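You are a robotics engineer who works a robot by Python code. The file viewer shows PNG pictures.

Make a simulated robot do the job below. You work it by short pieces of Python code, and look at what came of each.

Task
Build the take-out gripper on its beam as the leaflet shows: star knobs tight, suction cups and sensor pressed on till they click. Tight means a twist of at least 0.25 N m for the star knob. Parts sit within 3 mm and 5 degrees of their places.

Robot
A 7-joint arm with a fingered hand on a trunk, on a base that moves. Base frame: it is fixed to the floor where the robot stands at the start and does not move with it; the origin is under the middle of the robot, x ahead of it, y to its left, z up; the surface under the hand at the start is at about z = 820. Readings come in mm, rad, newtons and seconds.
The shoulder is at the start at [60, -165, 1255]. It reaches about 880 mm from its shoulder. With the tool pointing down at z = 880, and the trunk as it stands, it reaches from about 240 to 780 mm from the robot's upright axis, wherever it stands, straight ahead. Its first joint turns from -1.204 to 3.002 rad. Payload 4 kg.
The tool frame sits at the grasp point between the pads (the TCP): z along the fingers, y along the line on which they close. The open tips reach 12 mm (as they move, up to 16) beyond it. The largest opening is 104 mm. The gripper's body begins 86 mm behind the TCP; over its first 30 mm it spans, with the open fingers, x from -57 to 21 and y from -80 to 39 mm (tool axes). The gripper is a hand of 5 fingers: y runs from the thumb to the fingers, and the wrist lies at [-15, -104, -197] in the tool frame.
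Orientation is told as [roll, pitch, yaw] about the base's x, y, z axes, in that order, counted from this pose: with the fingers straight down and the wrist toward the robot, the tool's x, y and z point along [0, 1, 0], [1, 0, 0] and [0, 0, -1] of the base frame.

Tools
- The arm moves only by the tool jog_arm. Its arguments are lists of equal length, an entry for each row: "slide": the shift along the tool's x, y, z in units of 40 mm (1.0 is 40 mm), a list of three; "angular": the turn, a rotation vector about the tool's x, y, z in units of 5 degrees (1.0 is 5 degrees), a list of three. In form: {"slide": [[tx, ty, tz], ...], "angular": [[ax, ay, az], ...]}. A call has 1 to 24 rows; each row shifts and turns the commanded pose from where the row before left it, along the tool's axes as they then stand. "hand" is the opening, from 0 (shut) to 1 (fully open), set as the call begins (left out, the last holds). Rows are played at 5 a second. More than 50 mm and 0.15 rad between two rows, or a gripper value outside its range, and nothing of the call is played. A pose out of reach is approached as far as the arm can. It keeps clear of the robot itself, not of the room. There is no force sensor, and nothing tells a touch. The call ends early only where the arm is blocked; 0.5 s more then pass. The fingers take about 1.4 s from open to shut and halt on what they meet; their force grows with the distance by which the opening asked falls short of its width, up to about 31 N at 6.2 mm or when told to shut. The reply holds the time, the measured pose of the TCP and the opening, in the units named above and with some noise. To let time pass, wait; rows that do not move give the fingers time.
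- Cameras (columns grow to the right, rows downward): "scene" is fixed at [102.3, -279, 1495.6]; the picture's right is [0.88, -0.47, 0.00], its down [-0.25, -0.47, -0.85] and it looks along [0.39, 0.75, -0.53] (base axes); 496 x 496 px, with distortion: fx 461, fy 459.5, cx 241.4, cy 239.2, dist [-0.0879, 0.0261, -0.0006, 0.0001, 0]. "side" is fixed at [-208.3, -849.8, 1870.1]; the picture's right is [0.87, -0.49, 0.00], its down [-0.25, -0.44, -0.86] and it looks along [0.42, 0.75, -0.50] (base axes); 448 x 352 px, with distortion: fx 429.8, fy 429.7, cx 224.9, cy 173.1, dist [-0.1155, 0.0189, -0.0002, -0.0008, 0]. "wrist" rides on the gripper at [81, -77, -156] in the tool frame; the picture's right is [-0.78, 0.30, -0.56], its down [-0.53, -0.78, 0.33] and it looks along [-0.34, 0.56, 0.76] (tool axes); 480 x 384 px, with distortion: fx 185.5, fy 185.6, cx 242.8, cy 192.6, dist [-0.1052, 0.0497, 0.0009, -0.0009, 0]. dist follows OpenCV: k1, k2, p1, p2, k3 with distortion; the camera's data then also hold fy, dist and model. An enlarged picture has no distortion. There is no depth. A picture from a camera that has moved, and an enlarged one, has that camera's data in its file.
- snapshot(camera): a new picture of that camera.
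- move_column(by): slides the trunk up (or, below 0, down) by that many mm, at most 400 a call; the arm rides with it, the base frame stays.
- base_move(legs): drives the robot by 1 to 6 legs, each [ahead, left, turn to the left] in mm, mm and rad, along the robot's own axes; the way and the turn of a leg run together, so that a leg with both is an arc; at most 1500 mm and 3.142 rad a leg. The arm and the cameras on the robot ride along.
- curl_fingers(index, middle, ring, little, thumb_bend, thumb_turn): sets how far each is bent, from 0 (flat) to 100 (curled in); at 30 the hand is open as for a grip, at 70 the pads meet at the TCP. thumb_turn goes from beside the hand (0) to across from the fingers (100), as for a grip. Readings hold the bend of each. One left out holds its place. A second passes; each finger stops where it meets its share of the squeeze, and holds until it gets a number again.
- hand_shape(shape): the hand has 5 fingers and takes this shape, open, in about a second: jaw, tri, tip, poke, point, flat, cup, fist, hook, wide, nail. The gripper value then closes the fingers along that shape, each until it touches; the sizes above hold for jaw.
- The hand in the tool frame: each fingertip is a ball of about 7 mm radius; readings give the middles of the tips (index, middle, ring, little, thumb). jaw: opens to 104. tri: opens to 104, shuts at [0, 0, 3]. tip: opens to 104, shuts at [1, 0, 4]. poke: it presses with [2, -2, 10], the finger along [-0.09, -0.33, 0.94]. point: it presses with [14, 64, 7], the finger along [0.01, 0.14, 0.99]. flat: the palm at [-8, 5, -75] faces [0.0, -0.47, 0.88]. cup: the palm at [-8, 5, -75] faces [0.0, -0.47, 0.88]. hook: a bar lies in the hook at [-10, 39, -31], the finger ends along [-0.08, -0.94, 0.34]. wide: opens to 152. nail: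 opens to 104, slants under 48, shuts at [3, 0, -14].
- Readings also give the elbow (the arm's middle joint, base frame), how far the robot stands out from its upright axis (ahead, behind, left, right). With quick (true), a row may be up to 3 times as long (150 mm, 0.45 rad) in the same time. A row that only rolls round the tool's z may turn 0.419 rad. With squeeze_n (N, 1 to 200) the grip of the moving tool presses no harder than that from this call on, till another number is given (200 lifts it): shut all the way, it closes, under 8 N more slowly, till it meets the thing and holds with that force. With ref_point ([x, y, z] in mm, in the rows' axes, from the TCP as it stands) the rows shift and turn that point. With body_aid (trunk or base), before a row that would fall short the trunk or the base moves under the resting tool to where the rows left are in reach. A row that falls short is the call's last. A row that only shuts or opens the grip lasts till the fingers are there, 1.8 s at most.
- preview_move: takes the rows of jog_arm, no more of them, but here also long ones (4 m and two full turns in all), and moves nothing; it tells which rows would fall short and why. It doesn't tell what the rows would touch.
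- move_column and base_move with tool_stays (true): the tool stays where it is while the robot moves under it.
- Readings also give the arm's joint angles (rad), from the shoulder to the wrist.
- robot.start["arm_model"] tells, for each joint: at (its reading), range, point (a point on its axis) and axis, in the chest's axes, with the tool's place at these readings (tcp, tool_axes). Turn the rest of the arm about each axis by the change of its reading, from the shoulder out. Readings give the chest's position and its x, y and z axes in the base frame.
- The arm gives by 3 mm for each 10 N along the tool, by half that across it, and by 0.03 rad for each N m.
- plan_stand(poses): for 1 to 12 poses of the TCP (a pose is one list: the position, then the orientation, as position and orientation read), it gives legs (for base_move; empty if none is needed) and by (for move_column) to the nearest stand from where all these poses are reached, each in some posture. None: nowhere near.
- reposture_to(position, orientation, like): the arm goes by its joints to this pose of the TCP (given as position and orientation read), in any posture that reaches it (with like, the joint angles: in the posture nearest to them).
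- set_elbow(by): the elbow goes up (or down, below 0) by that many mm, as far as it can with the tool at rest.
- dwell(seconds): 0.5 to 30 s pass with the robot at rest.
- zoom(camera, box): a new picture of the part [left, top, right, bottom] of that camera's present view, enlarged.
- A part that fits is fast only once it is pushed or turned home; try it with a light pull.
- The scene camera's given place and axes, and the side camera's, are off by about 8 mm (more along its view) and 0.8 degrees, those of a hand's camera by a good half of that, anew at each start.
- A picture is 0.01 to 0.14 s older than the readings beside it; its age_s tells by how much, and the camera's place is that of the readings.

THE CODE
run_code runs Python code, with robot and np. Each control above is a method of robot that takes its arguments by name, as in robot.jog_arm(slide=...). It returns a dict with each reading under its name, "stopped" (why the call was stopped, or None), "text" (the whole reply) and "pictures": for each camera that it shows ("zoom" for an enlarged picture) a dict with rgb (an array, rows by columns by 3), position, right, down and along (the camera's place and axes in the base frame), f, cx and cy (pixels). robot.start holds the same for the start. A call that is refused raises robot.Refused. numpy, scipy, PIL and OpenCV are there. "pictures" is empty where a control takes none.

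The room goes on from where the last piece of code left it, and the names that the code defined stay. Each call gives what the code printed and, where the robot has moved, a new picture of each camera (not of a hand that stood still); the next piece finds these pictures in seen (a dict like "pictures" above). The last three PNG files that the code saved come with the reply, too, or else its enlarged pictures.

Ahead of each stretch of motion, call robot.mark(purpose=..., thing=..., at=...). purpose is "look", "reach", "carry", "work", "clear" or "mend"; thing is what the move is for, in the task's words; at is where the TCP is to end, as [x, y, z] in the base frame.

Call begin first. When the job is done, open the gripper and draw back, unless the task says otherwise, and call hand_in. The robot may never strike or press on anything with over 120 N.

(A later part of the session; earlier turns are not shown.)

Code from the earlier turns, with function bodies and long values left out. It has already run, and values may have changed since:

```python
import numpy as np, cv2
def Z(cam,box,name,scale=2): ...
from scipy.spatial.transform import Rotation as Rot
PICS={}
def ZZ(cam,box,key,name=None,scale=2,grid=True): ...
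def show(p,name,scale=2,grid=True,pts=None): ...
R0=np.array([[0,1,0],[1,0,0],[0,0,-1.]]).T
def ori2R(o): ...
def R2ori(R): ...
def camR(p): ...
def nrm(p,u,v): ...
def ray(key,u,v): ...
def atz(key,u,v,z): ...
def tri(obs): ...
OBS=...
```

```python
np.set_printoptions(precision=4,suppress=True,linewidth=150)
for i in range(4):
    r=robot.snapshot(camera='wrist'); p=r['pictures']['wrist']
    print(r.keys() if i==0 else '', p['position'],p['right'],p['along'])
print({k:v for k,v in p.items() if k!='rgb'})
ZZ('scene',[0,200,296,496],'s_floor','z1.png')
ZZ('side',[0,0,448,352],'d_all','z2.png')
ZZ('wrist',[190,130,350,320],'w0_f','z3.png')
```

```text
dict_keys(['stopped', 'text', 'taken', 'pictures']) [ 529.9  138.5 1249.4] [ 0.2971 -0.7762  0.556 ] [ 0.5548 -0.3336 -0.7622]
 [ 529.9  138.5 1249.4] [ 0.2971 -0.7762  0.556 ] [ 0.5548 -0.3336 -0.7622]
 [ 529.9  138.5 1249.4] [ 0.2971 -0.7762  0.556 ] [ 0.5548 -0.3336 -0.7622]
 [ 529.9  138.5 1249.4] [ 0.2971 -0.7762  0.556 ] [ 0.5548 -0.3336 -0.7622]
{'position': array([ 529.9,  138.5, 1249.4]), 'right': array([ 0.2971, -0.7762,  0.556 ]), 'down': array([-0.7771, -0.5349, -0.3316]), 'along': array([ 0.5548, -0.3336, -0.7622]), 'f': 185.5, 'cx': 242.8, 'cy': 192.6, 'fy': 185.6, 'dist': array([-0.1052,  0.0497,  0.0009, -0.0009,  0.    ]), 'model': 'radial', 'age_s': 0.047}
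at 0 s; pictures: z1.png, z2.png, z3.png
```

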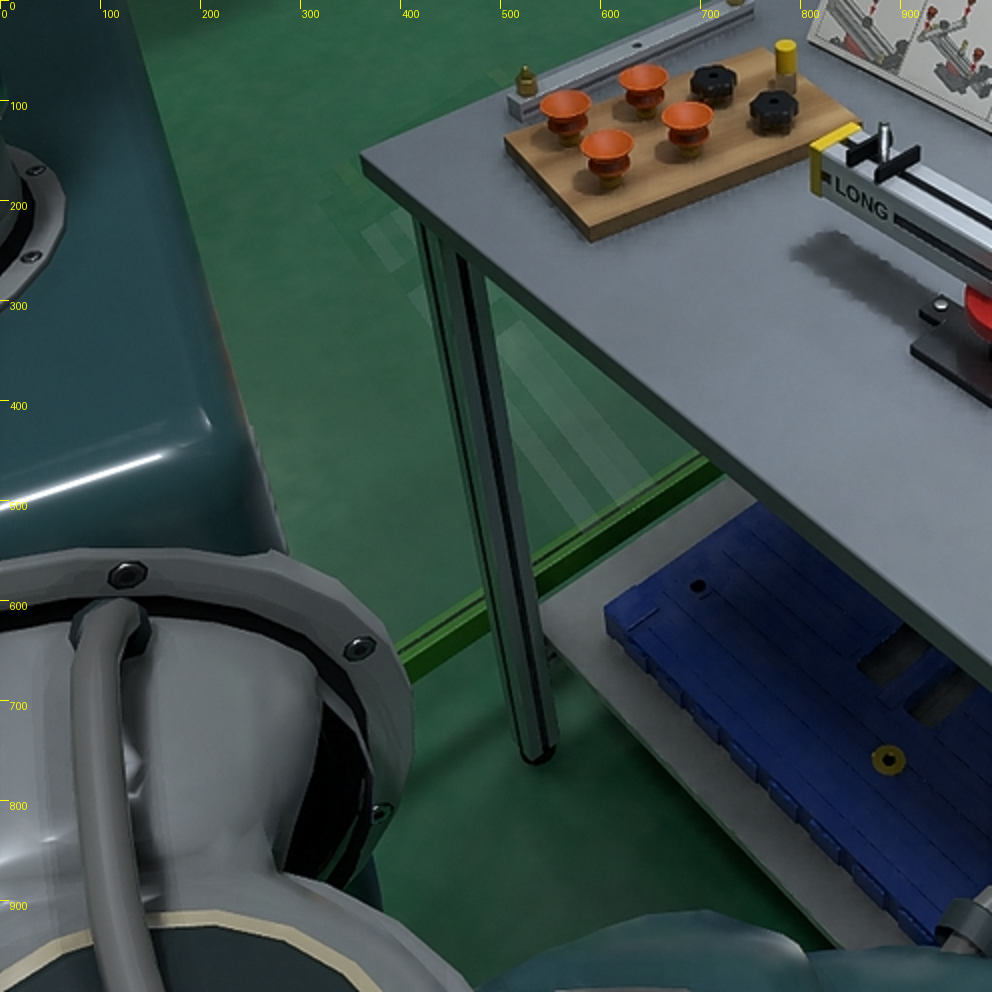

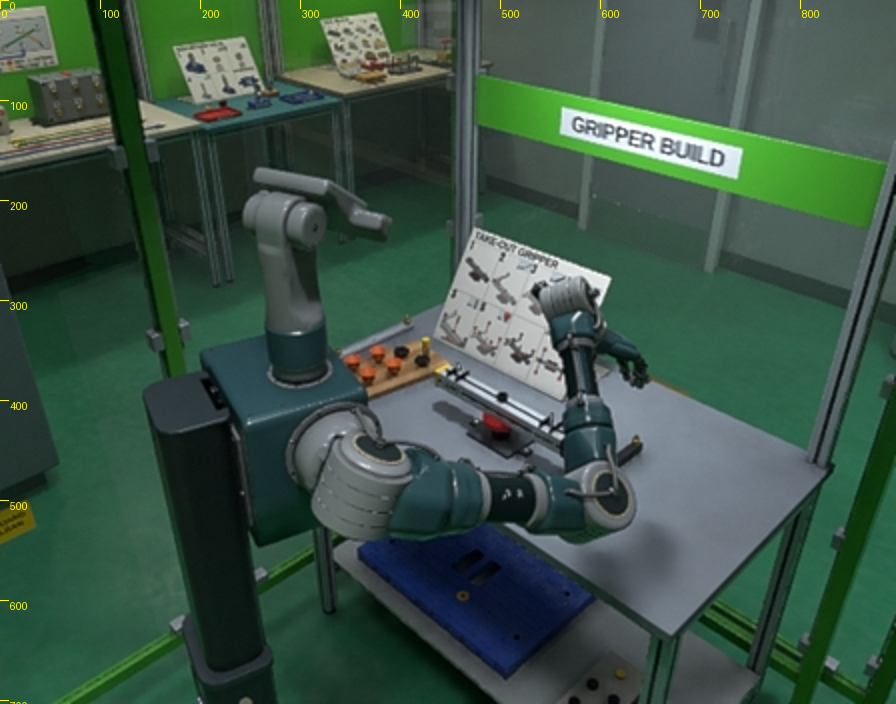

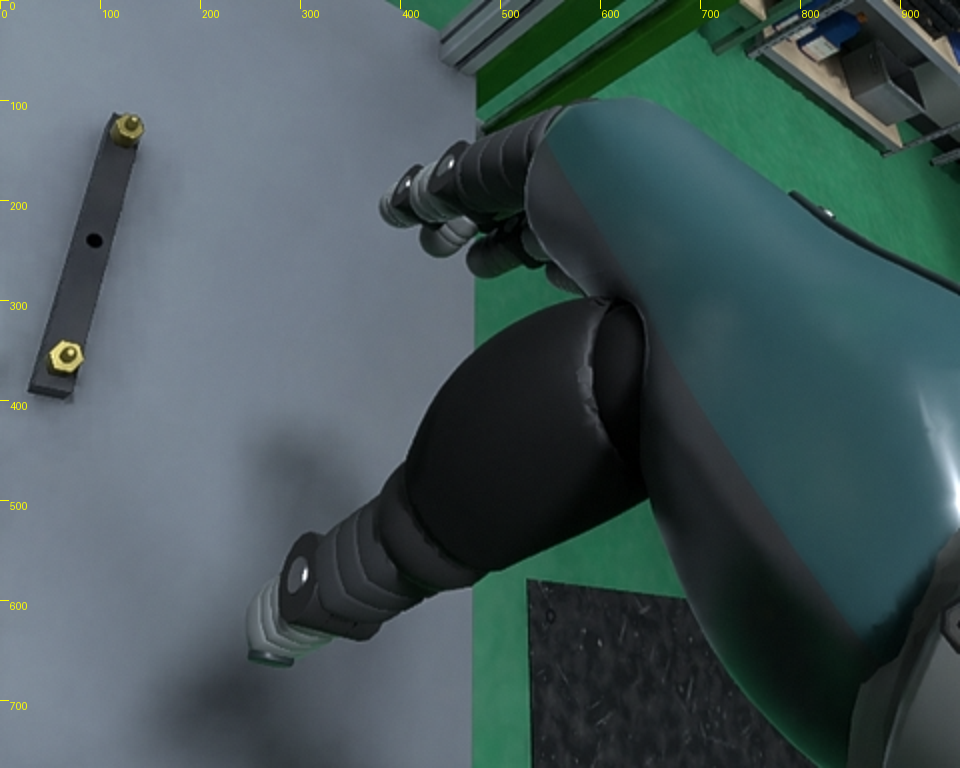

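```python
np.set_printoptions(precision=1,suppress=True,linewidth=150)
print('table corner',atz('s_floor',361,156,820),atz('s_floor',990,668,820))
print('leg',atz('s_floor',538,765,0))
for z in (0,100,150): print('rail',z,atz('s_floor',410,682,z),atz('s_floor',720,476,z),atz('d_all',100,695,z),atz('d_all',310,562,z))
print('table side', atz('d_all',668,635,820),atz('d_all',832,466,820))
print('leaflet', atz('d_all',434,339,820),atz('d_all',560,398,820))
print(tri([('d_all',475,227),('s_floor',800,0)]))
am=robot.start['arm_model']
AT=np.array(am['at']);PT=np.array(am['point']);AX=np.array(am['axis']);AX/=np.linalg.norm(AX,axis=1)[:,None];RNG=np.array(am['range'])
TCP0=np.array(am['tcp']);TA=np.array(am['tool_axes']).T
U,_,Vt=np.linalg.svd(TA);TA=U@Vt
def fk(q,full=False):
    R=np.eye(3);t=np.zeros(3);pts=[];axs=[]
    for i in range(7):
        pts.append(R@PT[i]+t);axs.append(R@AX[i])
        Ri=Rot.from_rotvec(AX[i]*(q[i]-AT[i])).as_matrix()
        t=R@(PT[i]-Ri@PT[i])+t;R=R@Ri
    if full: return R@TCP0+t,R@TA,np.array(pts),np.array(axs)
    return R@TCP0+t,R@TA
print(fk(np.array(robot.start['joint angles'])))
print(np.linalg.norm(PT[3]-PT[1]),np.linalg.norm(PT[5]-PT[3]),TA.T@(PT[5]-TCP0),TA.T@(PT[6]-TCP0),TA.T@AX[6])
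for P in ([[515,830,835,0,0,1.83]],[[515,830,835,0,0,1.83],[720,124,835,0,0,1.83],[560,480,930,0,0,1.75],[610,190,930,0,0,1.75],[400,690,870,0,0,1.0]]):
    print(robot.plan_stand(poses=P)['text'])
```

```text
table corner [248.7 804.  820. ] [430.9 135.7 820. ]
leg [305.9 768.5   0. ]
rail 0 [206.9 945.    0. ] [ 674.5 1076.9    0. ] [-331.2  814.6    0. ] [323.  997.1   0. ]
rail 100 [199.9 863.1 100. ] [636.2 986.3 100. ] [-324.6  725.6  100. ] [294.6 898.4 100. ]
rail 150 [196.4 822.2 150. ] [617.1 940.9 150. ] [-321.3  681.1  150. ] [280.4 849.  150. ]
table side [ 531.1 -241.8  820. ] [1120.2  -80.8  820. ]
leaflet [657.8 781.  820. ] [781.5 395.3 820. ]
(array([ -289.5, -1009.6,  1932.9]), [15.4, 15.4])
(array([ 600.8,   58.3, -158.3]), array([[ 0.,  1.,  0.],
       [ 1., -0., -0.],
       [-0.,  0., -1.]]))
340.58756583292933 320.67071896261433 [ -14.9 -104.4 -197.3] [ -15.   -71.4 -153.3] [0.  0.6 0.8]
legs: [[75.0, 450.0, 0.0], [0.0, 0.0, 0.524]]
by: -200.0
legs: [[150.0, 375.0, 0.0], [0.0, 0.0, 0.524]]
by: -200.0
at 0 s; pictures: scene, wrist, side
```

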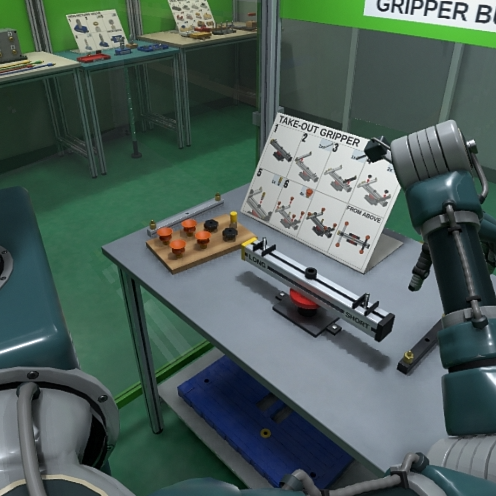

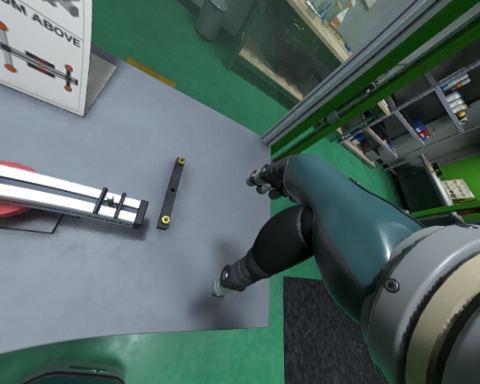

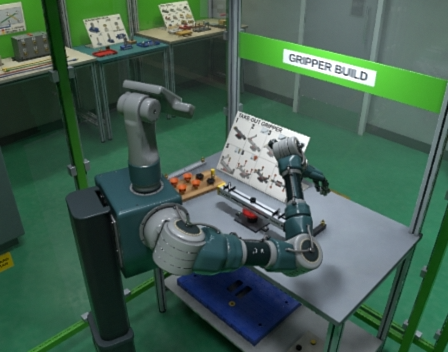

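```python
def rod(a,th):
    K=np.array([[0,-a[2],a[1]],[a[2],0,-a[0]],[-a[1],a[0],0]]);return np.eye(3)+np.sin(th)*K+(1-np.cos(th))*K@K
def fk(q,full=False):
    R=np.eye(3);t=np.zeros(3);pts=[];axs=[]
    for i in range(7):
        pts.append(R@PT[i]+t);axs.append(R@AX[i])
        Ri=rod(AX[i],q[i]-AT[i]);t=R@(PT[i]-Ri@PT[i])+t;R=R@Ri
    if full: return R@TCP0+t,R@TA,np.array(pts),np.array(axs)
    return R@TCP0+t,R@TA
def logR(R):
    c=np.clip((np.trace(R)-1)/2,-1,1);th=np.arccos(c);v=np.array([R[2,1]-R[1,2],R[0,2]-R[2,0],R[1,0]-R[0,1]])/2
    s=np.linalg.norm(v)
    return v*th/s if s>1e-6 else Rot.from_matrix(R).as_rotvec()
MID=RNG.mean(1);HALF=(RNG[:,1]-RNG[:,0])/2
def ik(p,R,q0,it=40,k=0.15):
    q=np.array(q0,float)
    for n in range(it):
        P,Q,pts,axs=fk(q,True)
        e=np.r_[(p-P)/300,logR(R@Q.T)]
        J=np.r_[np.cross(axs,P-pts).T/300,axs.T]
        Ji=J.T@np.linalg.inv(J@J.T+1e-3*np.eye(6))
        x=(q-MID)/HALF; g=-k*x**5*(n<it-6)
        dq=Ji@e+(np.eye(7)-Ji@J)@g
        dq*=min(1,0.4/max(1e-9,np.abs(dq).max()))
        q=np.clip(q+dq,RNG[:,0],RNG[:,1])
    P,Q,pts,_=fk(q,True)
    return q,np.linalg.norm(p-P)+300*np.linalg.norm(logR(R@Q.T)),pts
TH=np.radians(15.2)
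def Rz(t): return rod(np.array([0,0,1.]),t)
def T2B(a,b,z): return Rz(TH)@np.array([a,b,z],float)
def B2T(p): return Rz(-TH)@np.array(p,float)
def test(stand,a,b,z,yaw,q0=AT):
    sa,sb,h,cz=stand
    p=Rz(-np.radians(h))@(np.array([a-sa,b-sb,z-cz],float));R=Rz(np.radians(yaw-h))@R0
    q,e,pts=ik(p,R,q0,it=25)
    return q,e,np.min(HALF-np.abs(q-MID)),pts
import time
t0=time.time()
for stand in [(150,380,0,1200),(170,360,15,1200),(150,330,30,1200),(150,300,45,1200),(150,330,30,1130),(150,330,30,1255)]:
    s=''
    for P in [(754,666,832,90),(706,316,935,85),(767,-69,832,90),(680,28,935,85),(570,570,870,60),(776,316,980,60)]:
        q,e,m,pts=test(stand,*P); s+=f' e{e:.0f} m{m:.2f} q4={q[3]:.2f}|'
    print(stand,s)
    for (a,b) in [(666,316),(640,28)]:
        out=[]
        for rng in (range(30,200,20),range(10,-130,-20)):
            q=AT
            for y in rng:
                q,e,m,pts=test(stand,a,b,960,y,q)
                if e>2 or m<0.03: break
                out.append(y)
        print('   yaw range',min(out or [0]),max(out or [0]))
print(time.time()-t0)
```

```text
(150, 380, 0, 1200)  e45 m0.08 q4=0.43| e0 m0.63 q4=1.50| e70 m0.00 q4=0.03| e0 m0.39 q4=1.21| e0 m0.60 q4=1.83| e0 m0.69 q4=1.40|
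   yaw range -90 190
   yaw range -110 150
(170, 360, 15, 1200)  e0 m0.37 q4=0.71| e0 m0.72 q4=1.76| e11 m0.23 q4=0.27| e0 m0.61 q4=1.47| e0 m0.51 q4=2.00| e0 m0.72 q4=1.68|
   yaw range -70 190
   yaw range -70 150
(150, 330, 30, 1200)  e0 m0.64 q4=0.81| e0 m0.69 q4=1.82| e0 m0.29 q4=0.33| e0 m0.45 q4=1.52| e0 m0.48 q4=2.03| e0 m0.78 q4=1.74|
   yaw range -70 190
   yaw range -110 190
(150, 300, 45, 1200)  e0 m0.94 q4=1.00| e0 m0.60 q4=1.92| e0 m0.55 q4=0.58| e0 m0.36 q4=1.59| e0 m0.40 q4=2.11| e0 m0.67 q4=1.84|
   yaw range -10 190
   yaw range -50 110
(150, 330, 30, 1130)  e0 m0.68 q4=0.94| e0 m0.67 q4=1.84| e0 m0.41 q4=0.59| e0 m0.20 q4=1.55| e0 m0.41 q4=2.10| e0 m0.64 q4=1.73|
   yaw range -70 190
   yaw range -30 90
(150, 330, 30, 1255)  e0 m0.57 q4=0.64| e0 m0.74 q4=1.77| e27 m0.40 q4=0.43| e0 m0.37 q4=1.48| e0 m0.56 q4=1.95| e0 m0.80 q4=1.71|
   yaw range -30 190
   yaw range -110 190
2.7031116485595703
at 0 s; pictures: none, as the robot has not moved
```

```python
ZZ('wrist',[0,264,200,384],'w0_base','z1.png')
ZZ('wrist',[0,150,100,230],'w0_b','z2.png')
ZZ('scene',[330,200,413,283],'s_leaf','z3.png')
```

```text
at 0 s; pictures: z1.png, z2.png, z3.png
```

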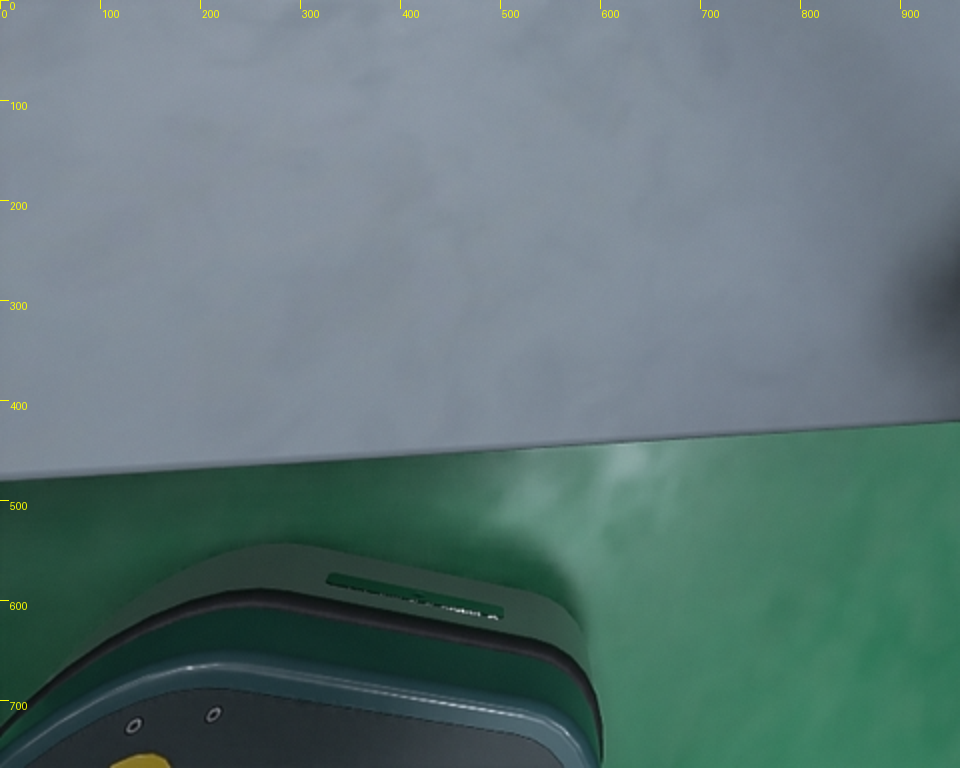

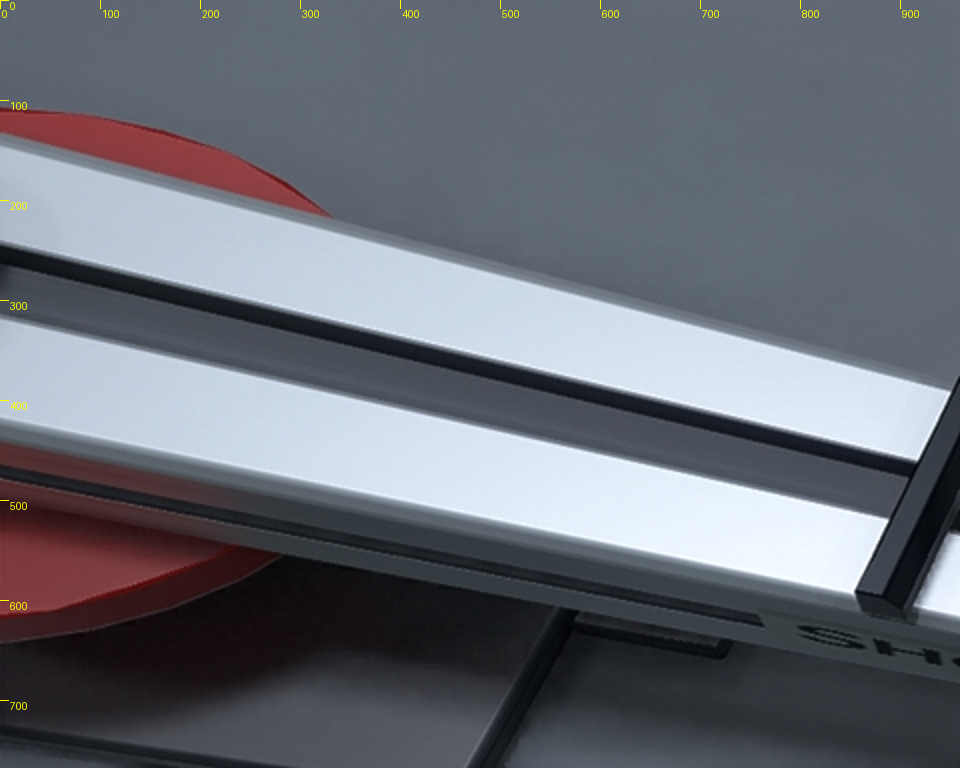

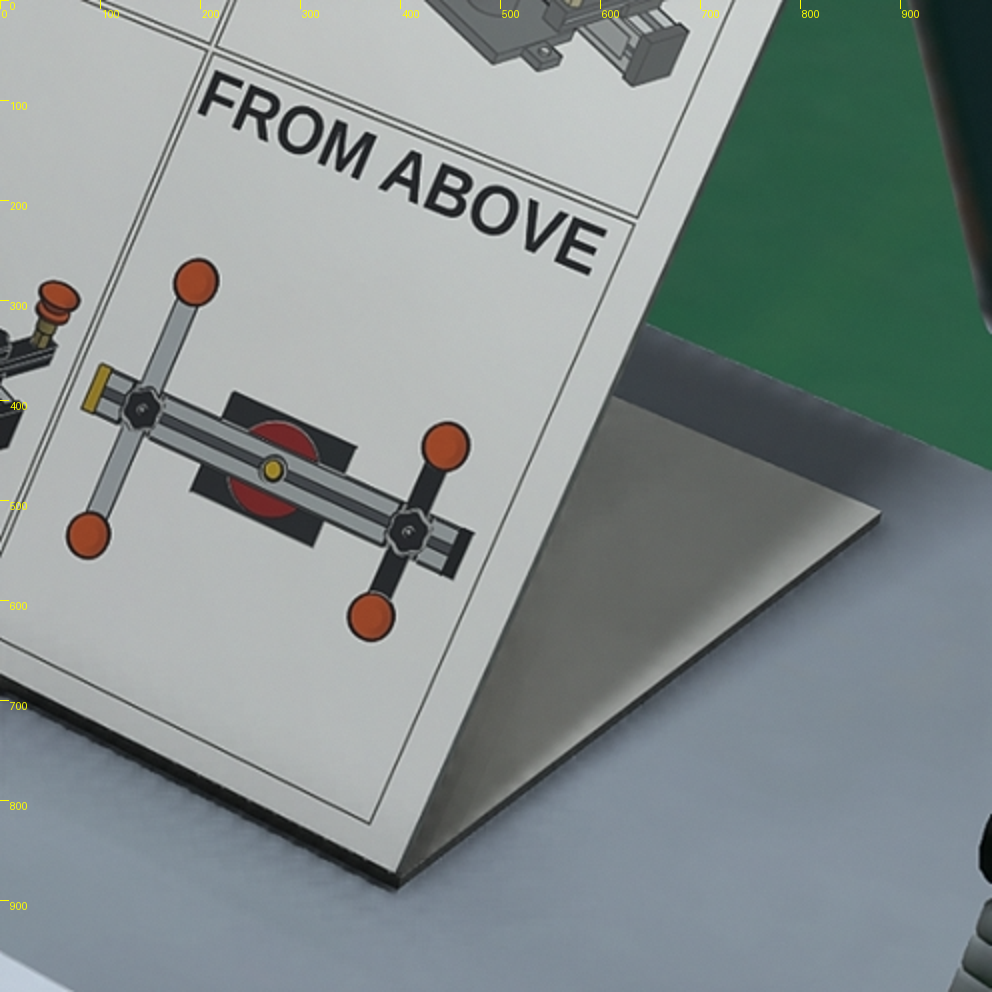

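```python
t0=time.time()
for h in (15,22,30,38):
  a=445-(160*(np.cos(np.radians(h))+np.sin(np.radians(h)))+80)
  for b,cz in ((330-h,1190),(330-h,1150)):
    stand=(round(a),b,h,cz); s=''
    for P in [(754,666,832,90),(706,316,935,85),(767,-69,832,90),(680,28,935,85),(570,570,870,60),(572,28,980,60)]:
        q,e,m,pts=test(stand,*P); s+=f' e{e:.0f} m{m:.2f} q4={q[3]:.2f}|'
    print(stand,s)
    rr=[]
    for (a_,b_) in [(666,316),(640,28)]:
        out=[]
        for rng in (range(30,200,20),range(10,-130,-20)):
            q=AT
            for y in rng:
                q,e,m,pts=test(stand,a_,b_,960,y,q)
                if e>2 or m<0.03: break
                out.append(y)
        rr.append((min(out or [0]),max(out or [0])))
    print('    yaw ranges',rr)
print(time.time()-t0)
```

```text
(169, 315, 15, 1190)  e0 m0.16 q4=0.35| e0 m0.71 q4=1.76| e0 m0.36 q4=0.61| e0 m0.72 q4=1.59| e0 m0.62 q4=1.89| e0 m0.40 q4=2.11|
    yaw ranges [(-70, 190), (-70, 150)]
(169, 315, 15, 1150)  e0 m0.22 q4=0.52| e0 m0.64 q4=1.77| e0 m0.31 q4=0.71| e0 m0.69 q4=1.60| e0 m0.58 q4=1.93| e0 m0.33 q4=2.11|
    yaw ranges [(-90, 190), (-110, 190)]
(157, 308, 22, 1190)  e0 m0.34 q4=0.49| e0 m0.73 q4=1.78| e0 m0.40 q4=0.62| e0 m0.51 q4=1.59| e0 m0.60 q4=1.92| e0 m0.34 q4=2.11|
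    yaw ranges [(-70, 190), (-70, 190)]
(157, 308, 22, 1150)  e0 m0.38 q4=0.62| e0 m0.66 q4=1.79| e0 m0.37 q4=0.72| e0 m0.52 q4=1.61| e0 m0.56 q4=1.96| e0 m0.28 q4=2.11|
    yaw ranges [(-70, 190), (-50, 190)]
(146, 300, 30, 1190)  e0 m0.53 q4=0.63| e0 m0.71 q4=1.81| e0 m0.47 q4=0.62| e0 m0.46 q4=1.59| e0 m0.56 q4=1.96| e0 m0.29 q4=2.10|
    yaw ranges [(-70, 190), (-90, 190)]
(146, 300, 30, 1150)  e0 m0.56 q4=0.73| e0 m0.69 q4=1.82| e0 m0.49 q4=0.72| e0 m0.48 q4=1.61| e0 m0.52 q4=2.00| e0 m0.23 q4=2.10|
    yaw ranges [(-70, 190), (-30, 110)]
(140, 292, 38, 1190)  e0 m0.72 q4=0.77| e0 m0.67 q4=1.84| e7 m0.00 q4=0.62| e0 m0.51 q4=1.60| e0 m0.51 q4=2.01| e0 m0.25 q4=2.09|
    yaw ranges [(-10, 190), (-50, 110)]
(140, 292, 38, 1150)  e0 m0.74 q4=0.85| e0 m0.66 q4=1.86| e0 m0.17 q4=0.72| e0 m0.50 q4=1.61| e0 m0.47 q4=2.05| e0 m0.19 q4=2.09|
    yaw ranges [(-10, 190), (-30, 110)]
2.877037525177002
at 0 s; pictures: none, as the robot has not moved
```

```python
LOG=[];ST={}
def upd(r,pr=True):
    ST['r']=r;ST['p']=np.array(r['position'],float);ST['R']=ori2R(r['orientation']);ST['n']=len(LOG);LOG.append({k:v for k,v in r.items() if k not in('pictures','text')})
    if pr:
        o=np.degrees(R2ori(Rz(-TH)@ST['R']))
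        print(f"t={r['time_s']} stop={r['stopped']} T={np.round(B2T(ST['p']),1).tolist()} rpy={np.round(o,2).tolist()} w={r['gripper_width']} q={r['joint angles']} chestz={r['chest position'][2]}")
    return r
upd(robot.start)
def ZZ(cam,box,key,name=None,scale=2,grid=True):
    r=robot.zoom(camera=cam,box=[int(b) for b in box]); p=dict(r['pictures']['zoom']); p['cam']=cam
    p['shot']=ST['n'];p['scale']=scale;PICS[key]=p
    if name: show(p,name,scale,grid)
    return p
for k in PICS: PICS[k]['shot']=0
def arc_leg(cur,goal):
    th=goal[2]-cur[2]; d=Rz(-cur[2])[:2,:2]@(np.array(goal[:2])-np.array(cur[:2]))
    V=np.array([[np.sin(th),-(1-np.cos(th))],[1-np.cos(th),np.sin(th)]])/th
    return np.r_[np.linalg.solve(V,d),th]
GOAL=np.r_[T2B(150,308,0)[:2],TH+np.radians(25)]
leg=arc_leg([0,0,0],GOAL);print(GOAL,leg)
robot.mark(purpose='reach',thing='long bar',at=T2B(754,666,832).tolist())
r=upd(robot.base_move(legs=[(leg/2).tolist()]));print(r['text'])
```

```text
t=0.0 stop=None T=[601.0, -104.5, 1094.0] rpy=[0.06, 0.17, -15.2] w=103.6 q=[1.143, 0.152, -0.883, 1.606, 0.483, -1.803, 0.911] chestz=1255.4
[ 64.  336.6   0.7] [179.4 300.2   0.7]
t=2.1 stop=None T=[708.4, 242.2, 1093.0] rpy=[0.0, 0.11, 4.17] w=103.6 q=[1.143, 0.152, -0.881, 1.606, 0.483, -1.803, 0.911] chestz=1255.0
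time_s: 2.1
position: [620.1, 419.5, 1093.0]
orientation: [0.0, 0.002, 0.338]
gripper_width: 103.6
shape: jaw
bend: [30.0, 30.0, 30.0, 30.0, 30.0, 97.0]
fingertips: [[5.5, 58.3, 2.8], [-10.9, 58.7, 4.0], [-28.7, 59.0, 0.4], [-43.0, 56.3, -19.0], [0.1, -58.9, 2.2]]
joint angles: [1.143, 0.152, -0.881, 1.606, 0.483, -1.803, 0.911]
elbow: [483.7, 98.3, 1127.0]
trunk travel left (down, up): [-750.0, 160.0]
robot x, y, heading: [65.2, 162.6, 0.34]
stands out: [684.0, 240.0, 240.0, 274.0]
chest position: [69.9, 163.6, 1255.0]
chest axes: [[0.9431, 0.3326, -0.003], [-0.3326, 0.9431, 0.0011], [0.0033, -0.0001, 1.0]]
at 2 s; pictures: scene, wrist, side
```

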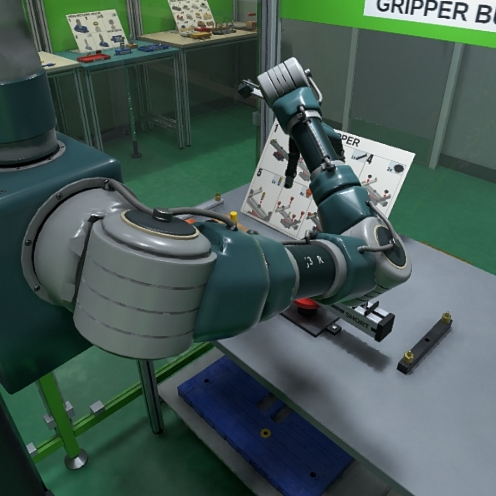

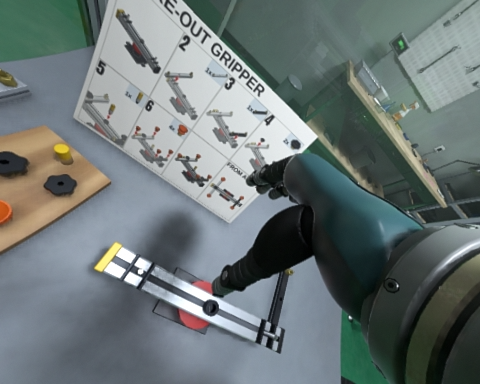

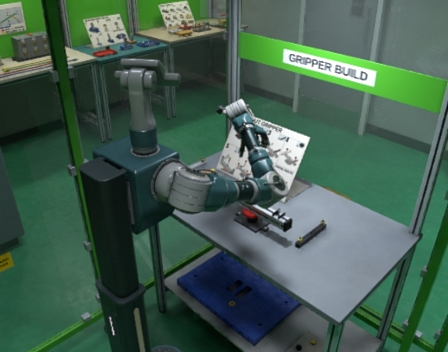

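```python
ZZ('wrist',[85,225,185,305],'w1_L','z1.png')
ZZ('wrist',[190,262,310,358],'w1_S','z2.png')
ZZ('wrist',[0,115,130,219],'w1_T','z3.png')
```

```text
at 2 s; pictures: z1.png, z2.png, z3.png
```

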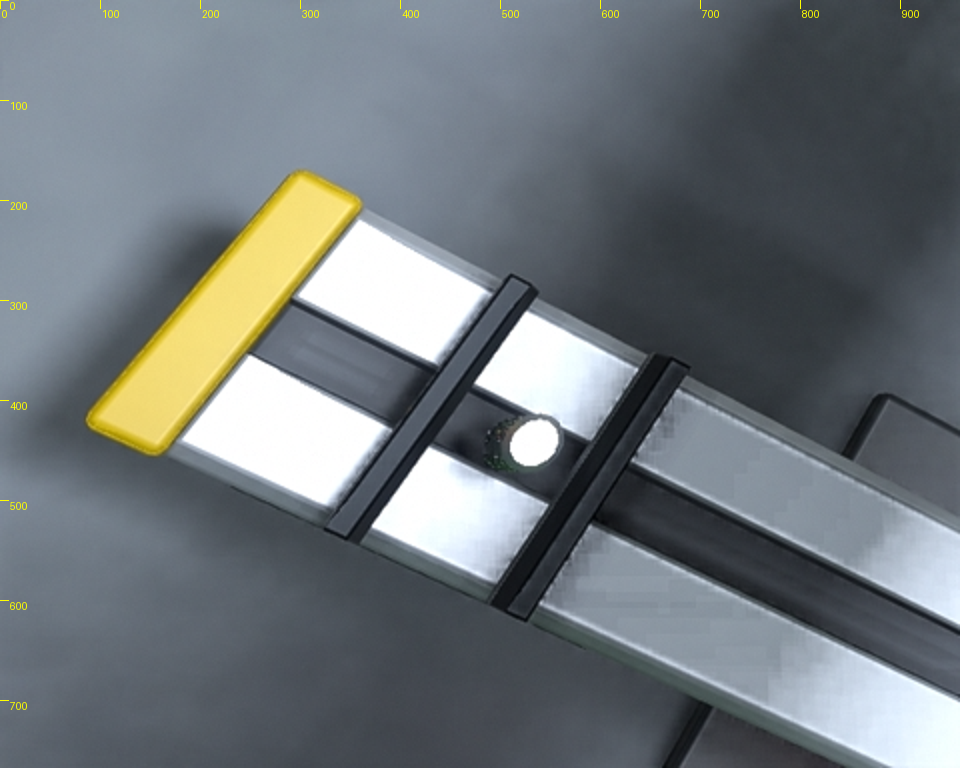

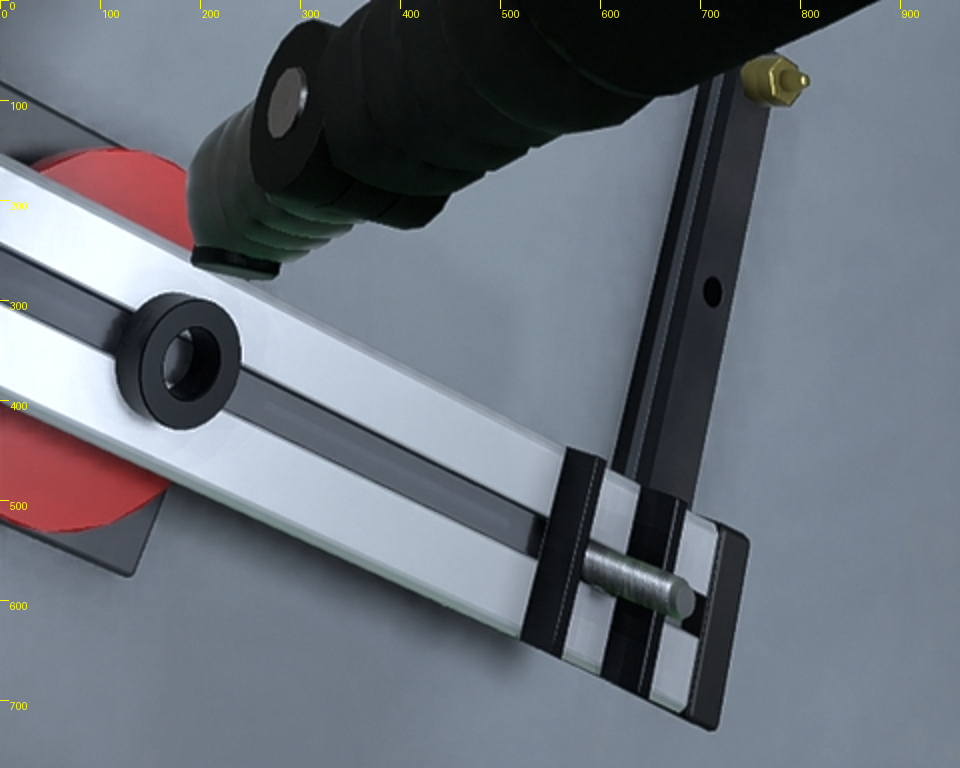

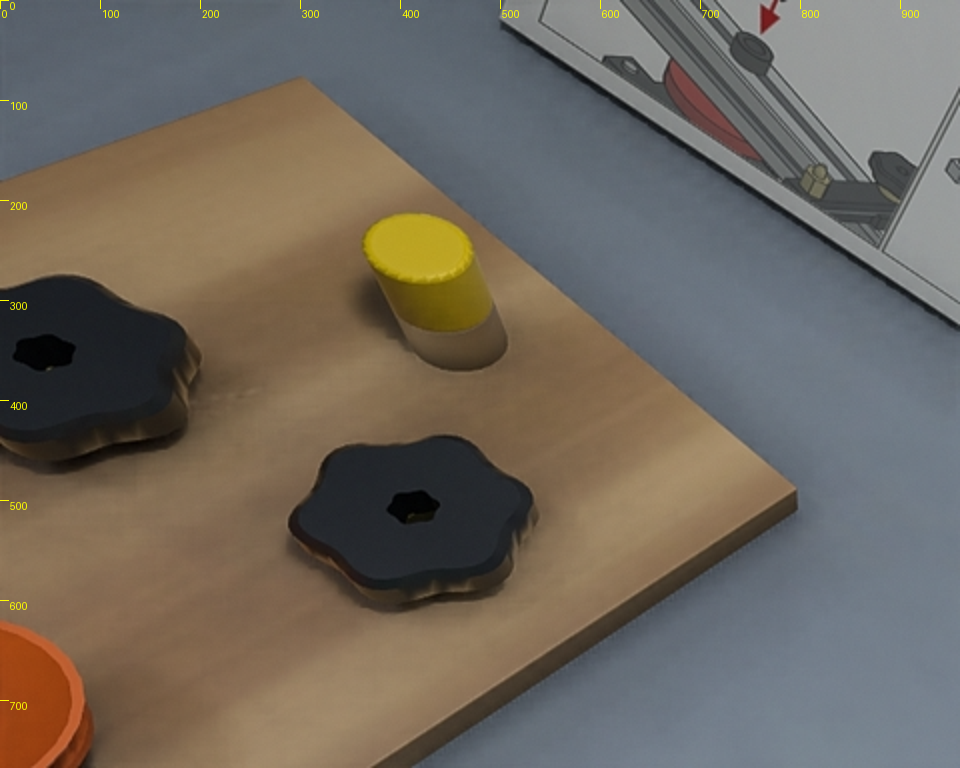

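```python
ZZ('wrist',[180,120,330,240],'w1_leaf','z1.png')
ZZ('scene',[380,300,463,383],'s_sbar2','z2.png')
ZZ('side',[265,195,340,254],'d_sbar2','z3.png')
```

```text
at 2 s; pictures: z1.png, z2.png, z3.png
```

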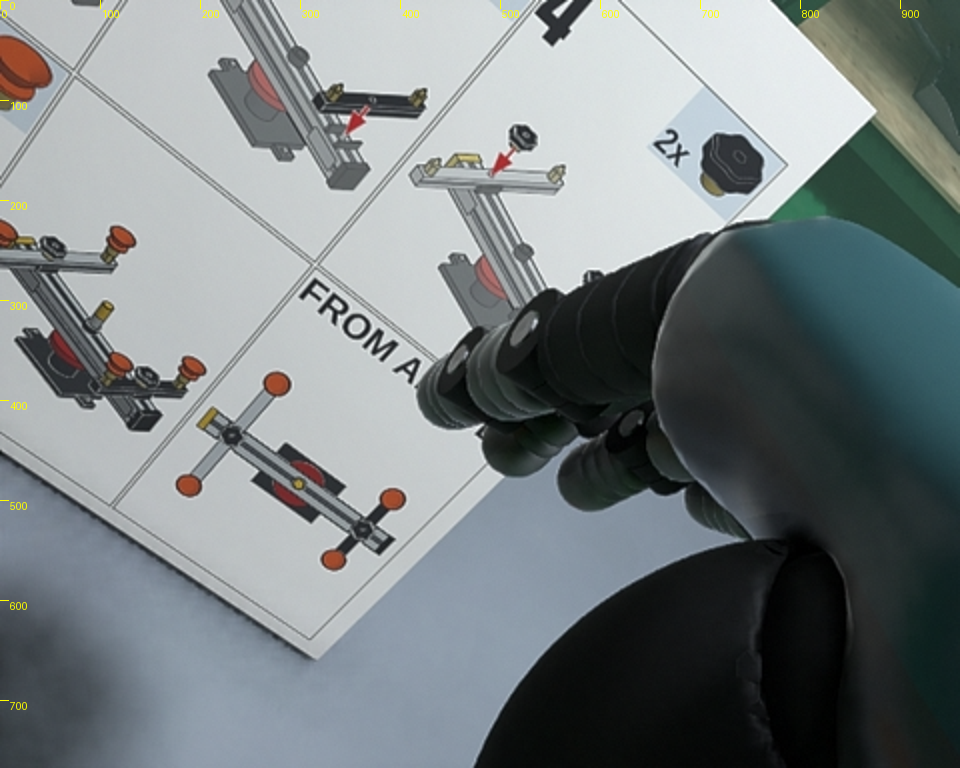

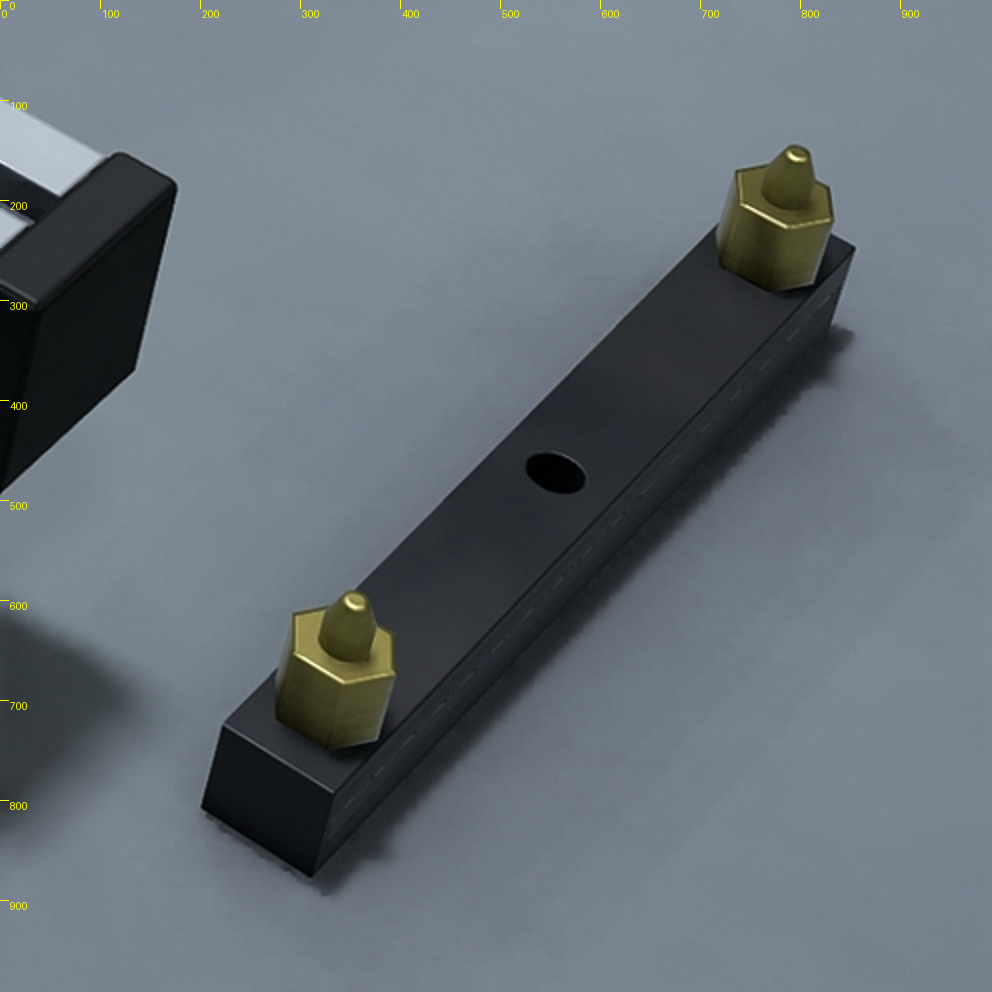

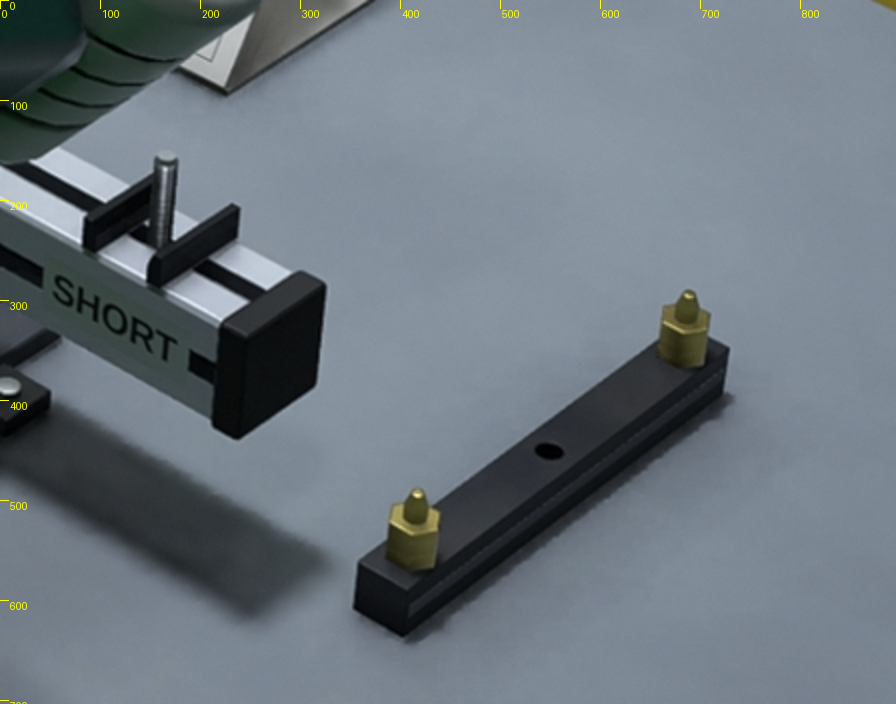

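```python
def undist(p,u,v):
    K=np.array([[p['f'],0,p['cx']],[0,p['fy'],p['cy']],[0,0,1.]])
    x=cv2.undistortPointsIter(np.array([[[u,v]]],float),K,np.array(p['dist']),None,None,(3,50,1e-9))[0,0]
    return np.array([x[0],x[1],1.])
p=seen['scene'];d=camR(p)@undist(p,76,461);o=np.array(p['position']);foot=B2T(o-d*o[2]/d[2]);print('fence foot',foot)
assert foot[1]>735
cur=ST['r']['robot x, y, heading']
leg=arc_leg(cur,GOAL);print(leg)
r=upd(robot.base_move(legs=[leg.tolist()]));print(r['robot x, y, heading'])
```

```text
fence foot [220.1 762.4   0. ]
[ 86.  152.3   0.4]
t=4.3 stop=None T=[678.8, 613.7, 1095.0] rpy=[0.17, 0.11, 24.79] w=103.6 q=[1.143, 0.152, -0.881, 1.604, 0.483, -1.803, 0.911] chestz=1254.4
[65.6, 339.7, 0.701]
at 4 s; pictures: scene, wrist, side
```

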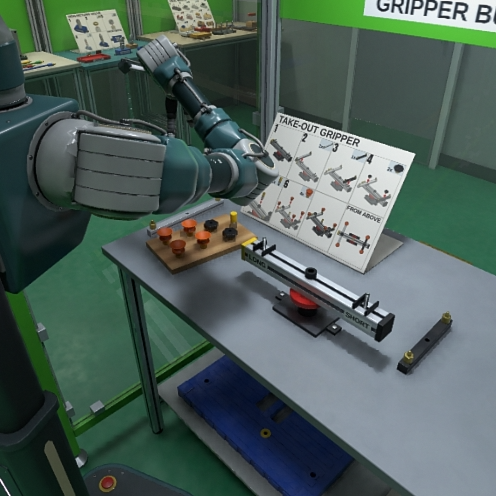

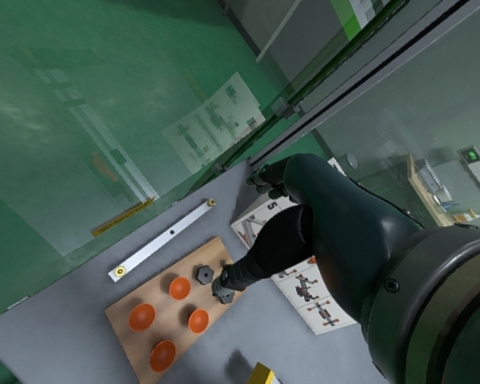

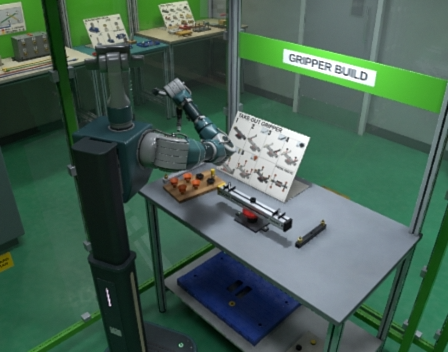

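```python
ZZ('wrist',[95,185,235,297],'w2_bar','z1.png')
ZZ('wrist',[95,255,255,383],'w2_tray','z2.png')
ZZ('wrist',[220,260,375,384],'w2_leaf','z3.png')
```

```text
at 4 s; pictures: z1.png, z2.png, z3.png
```

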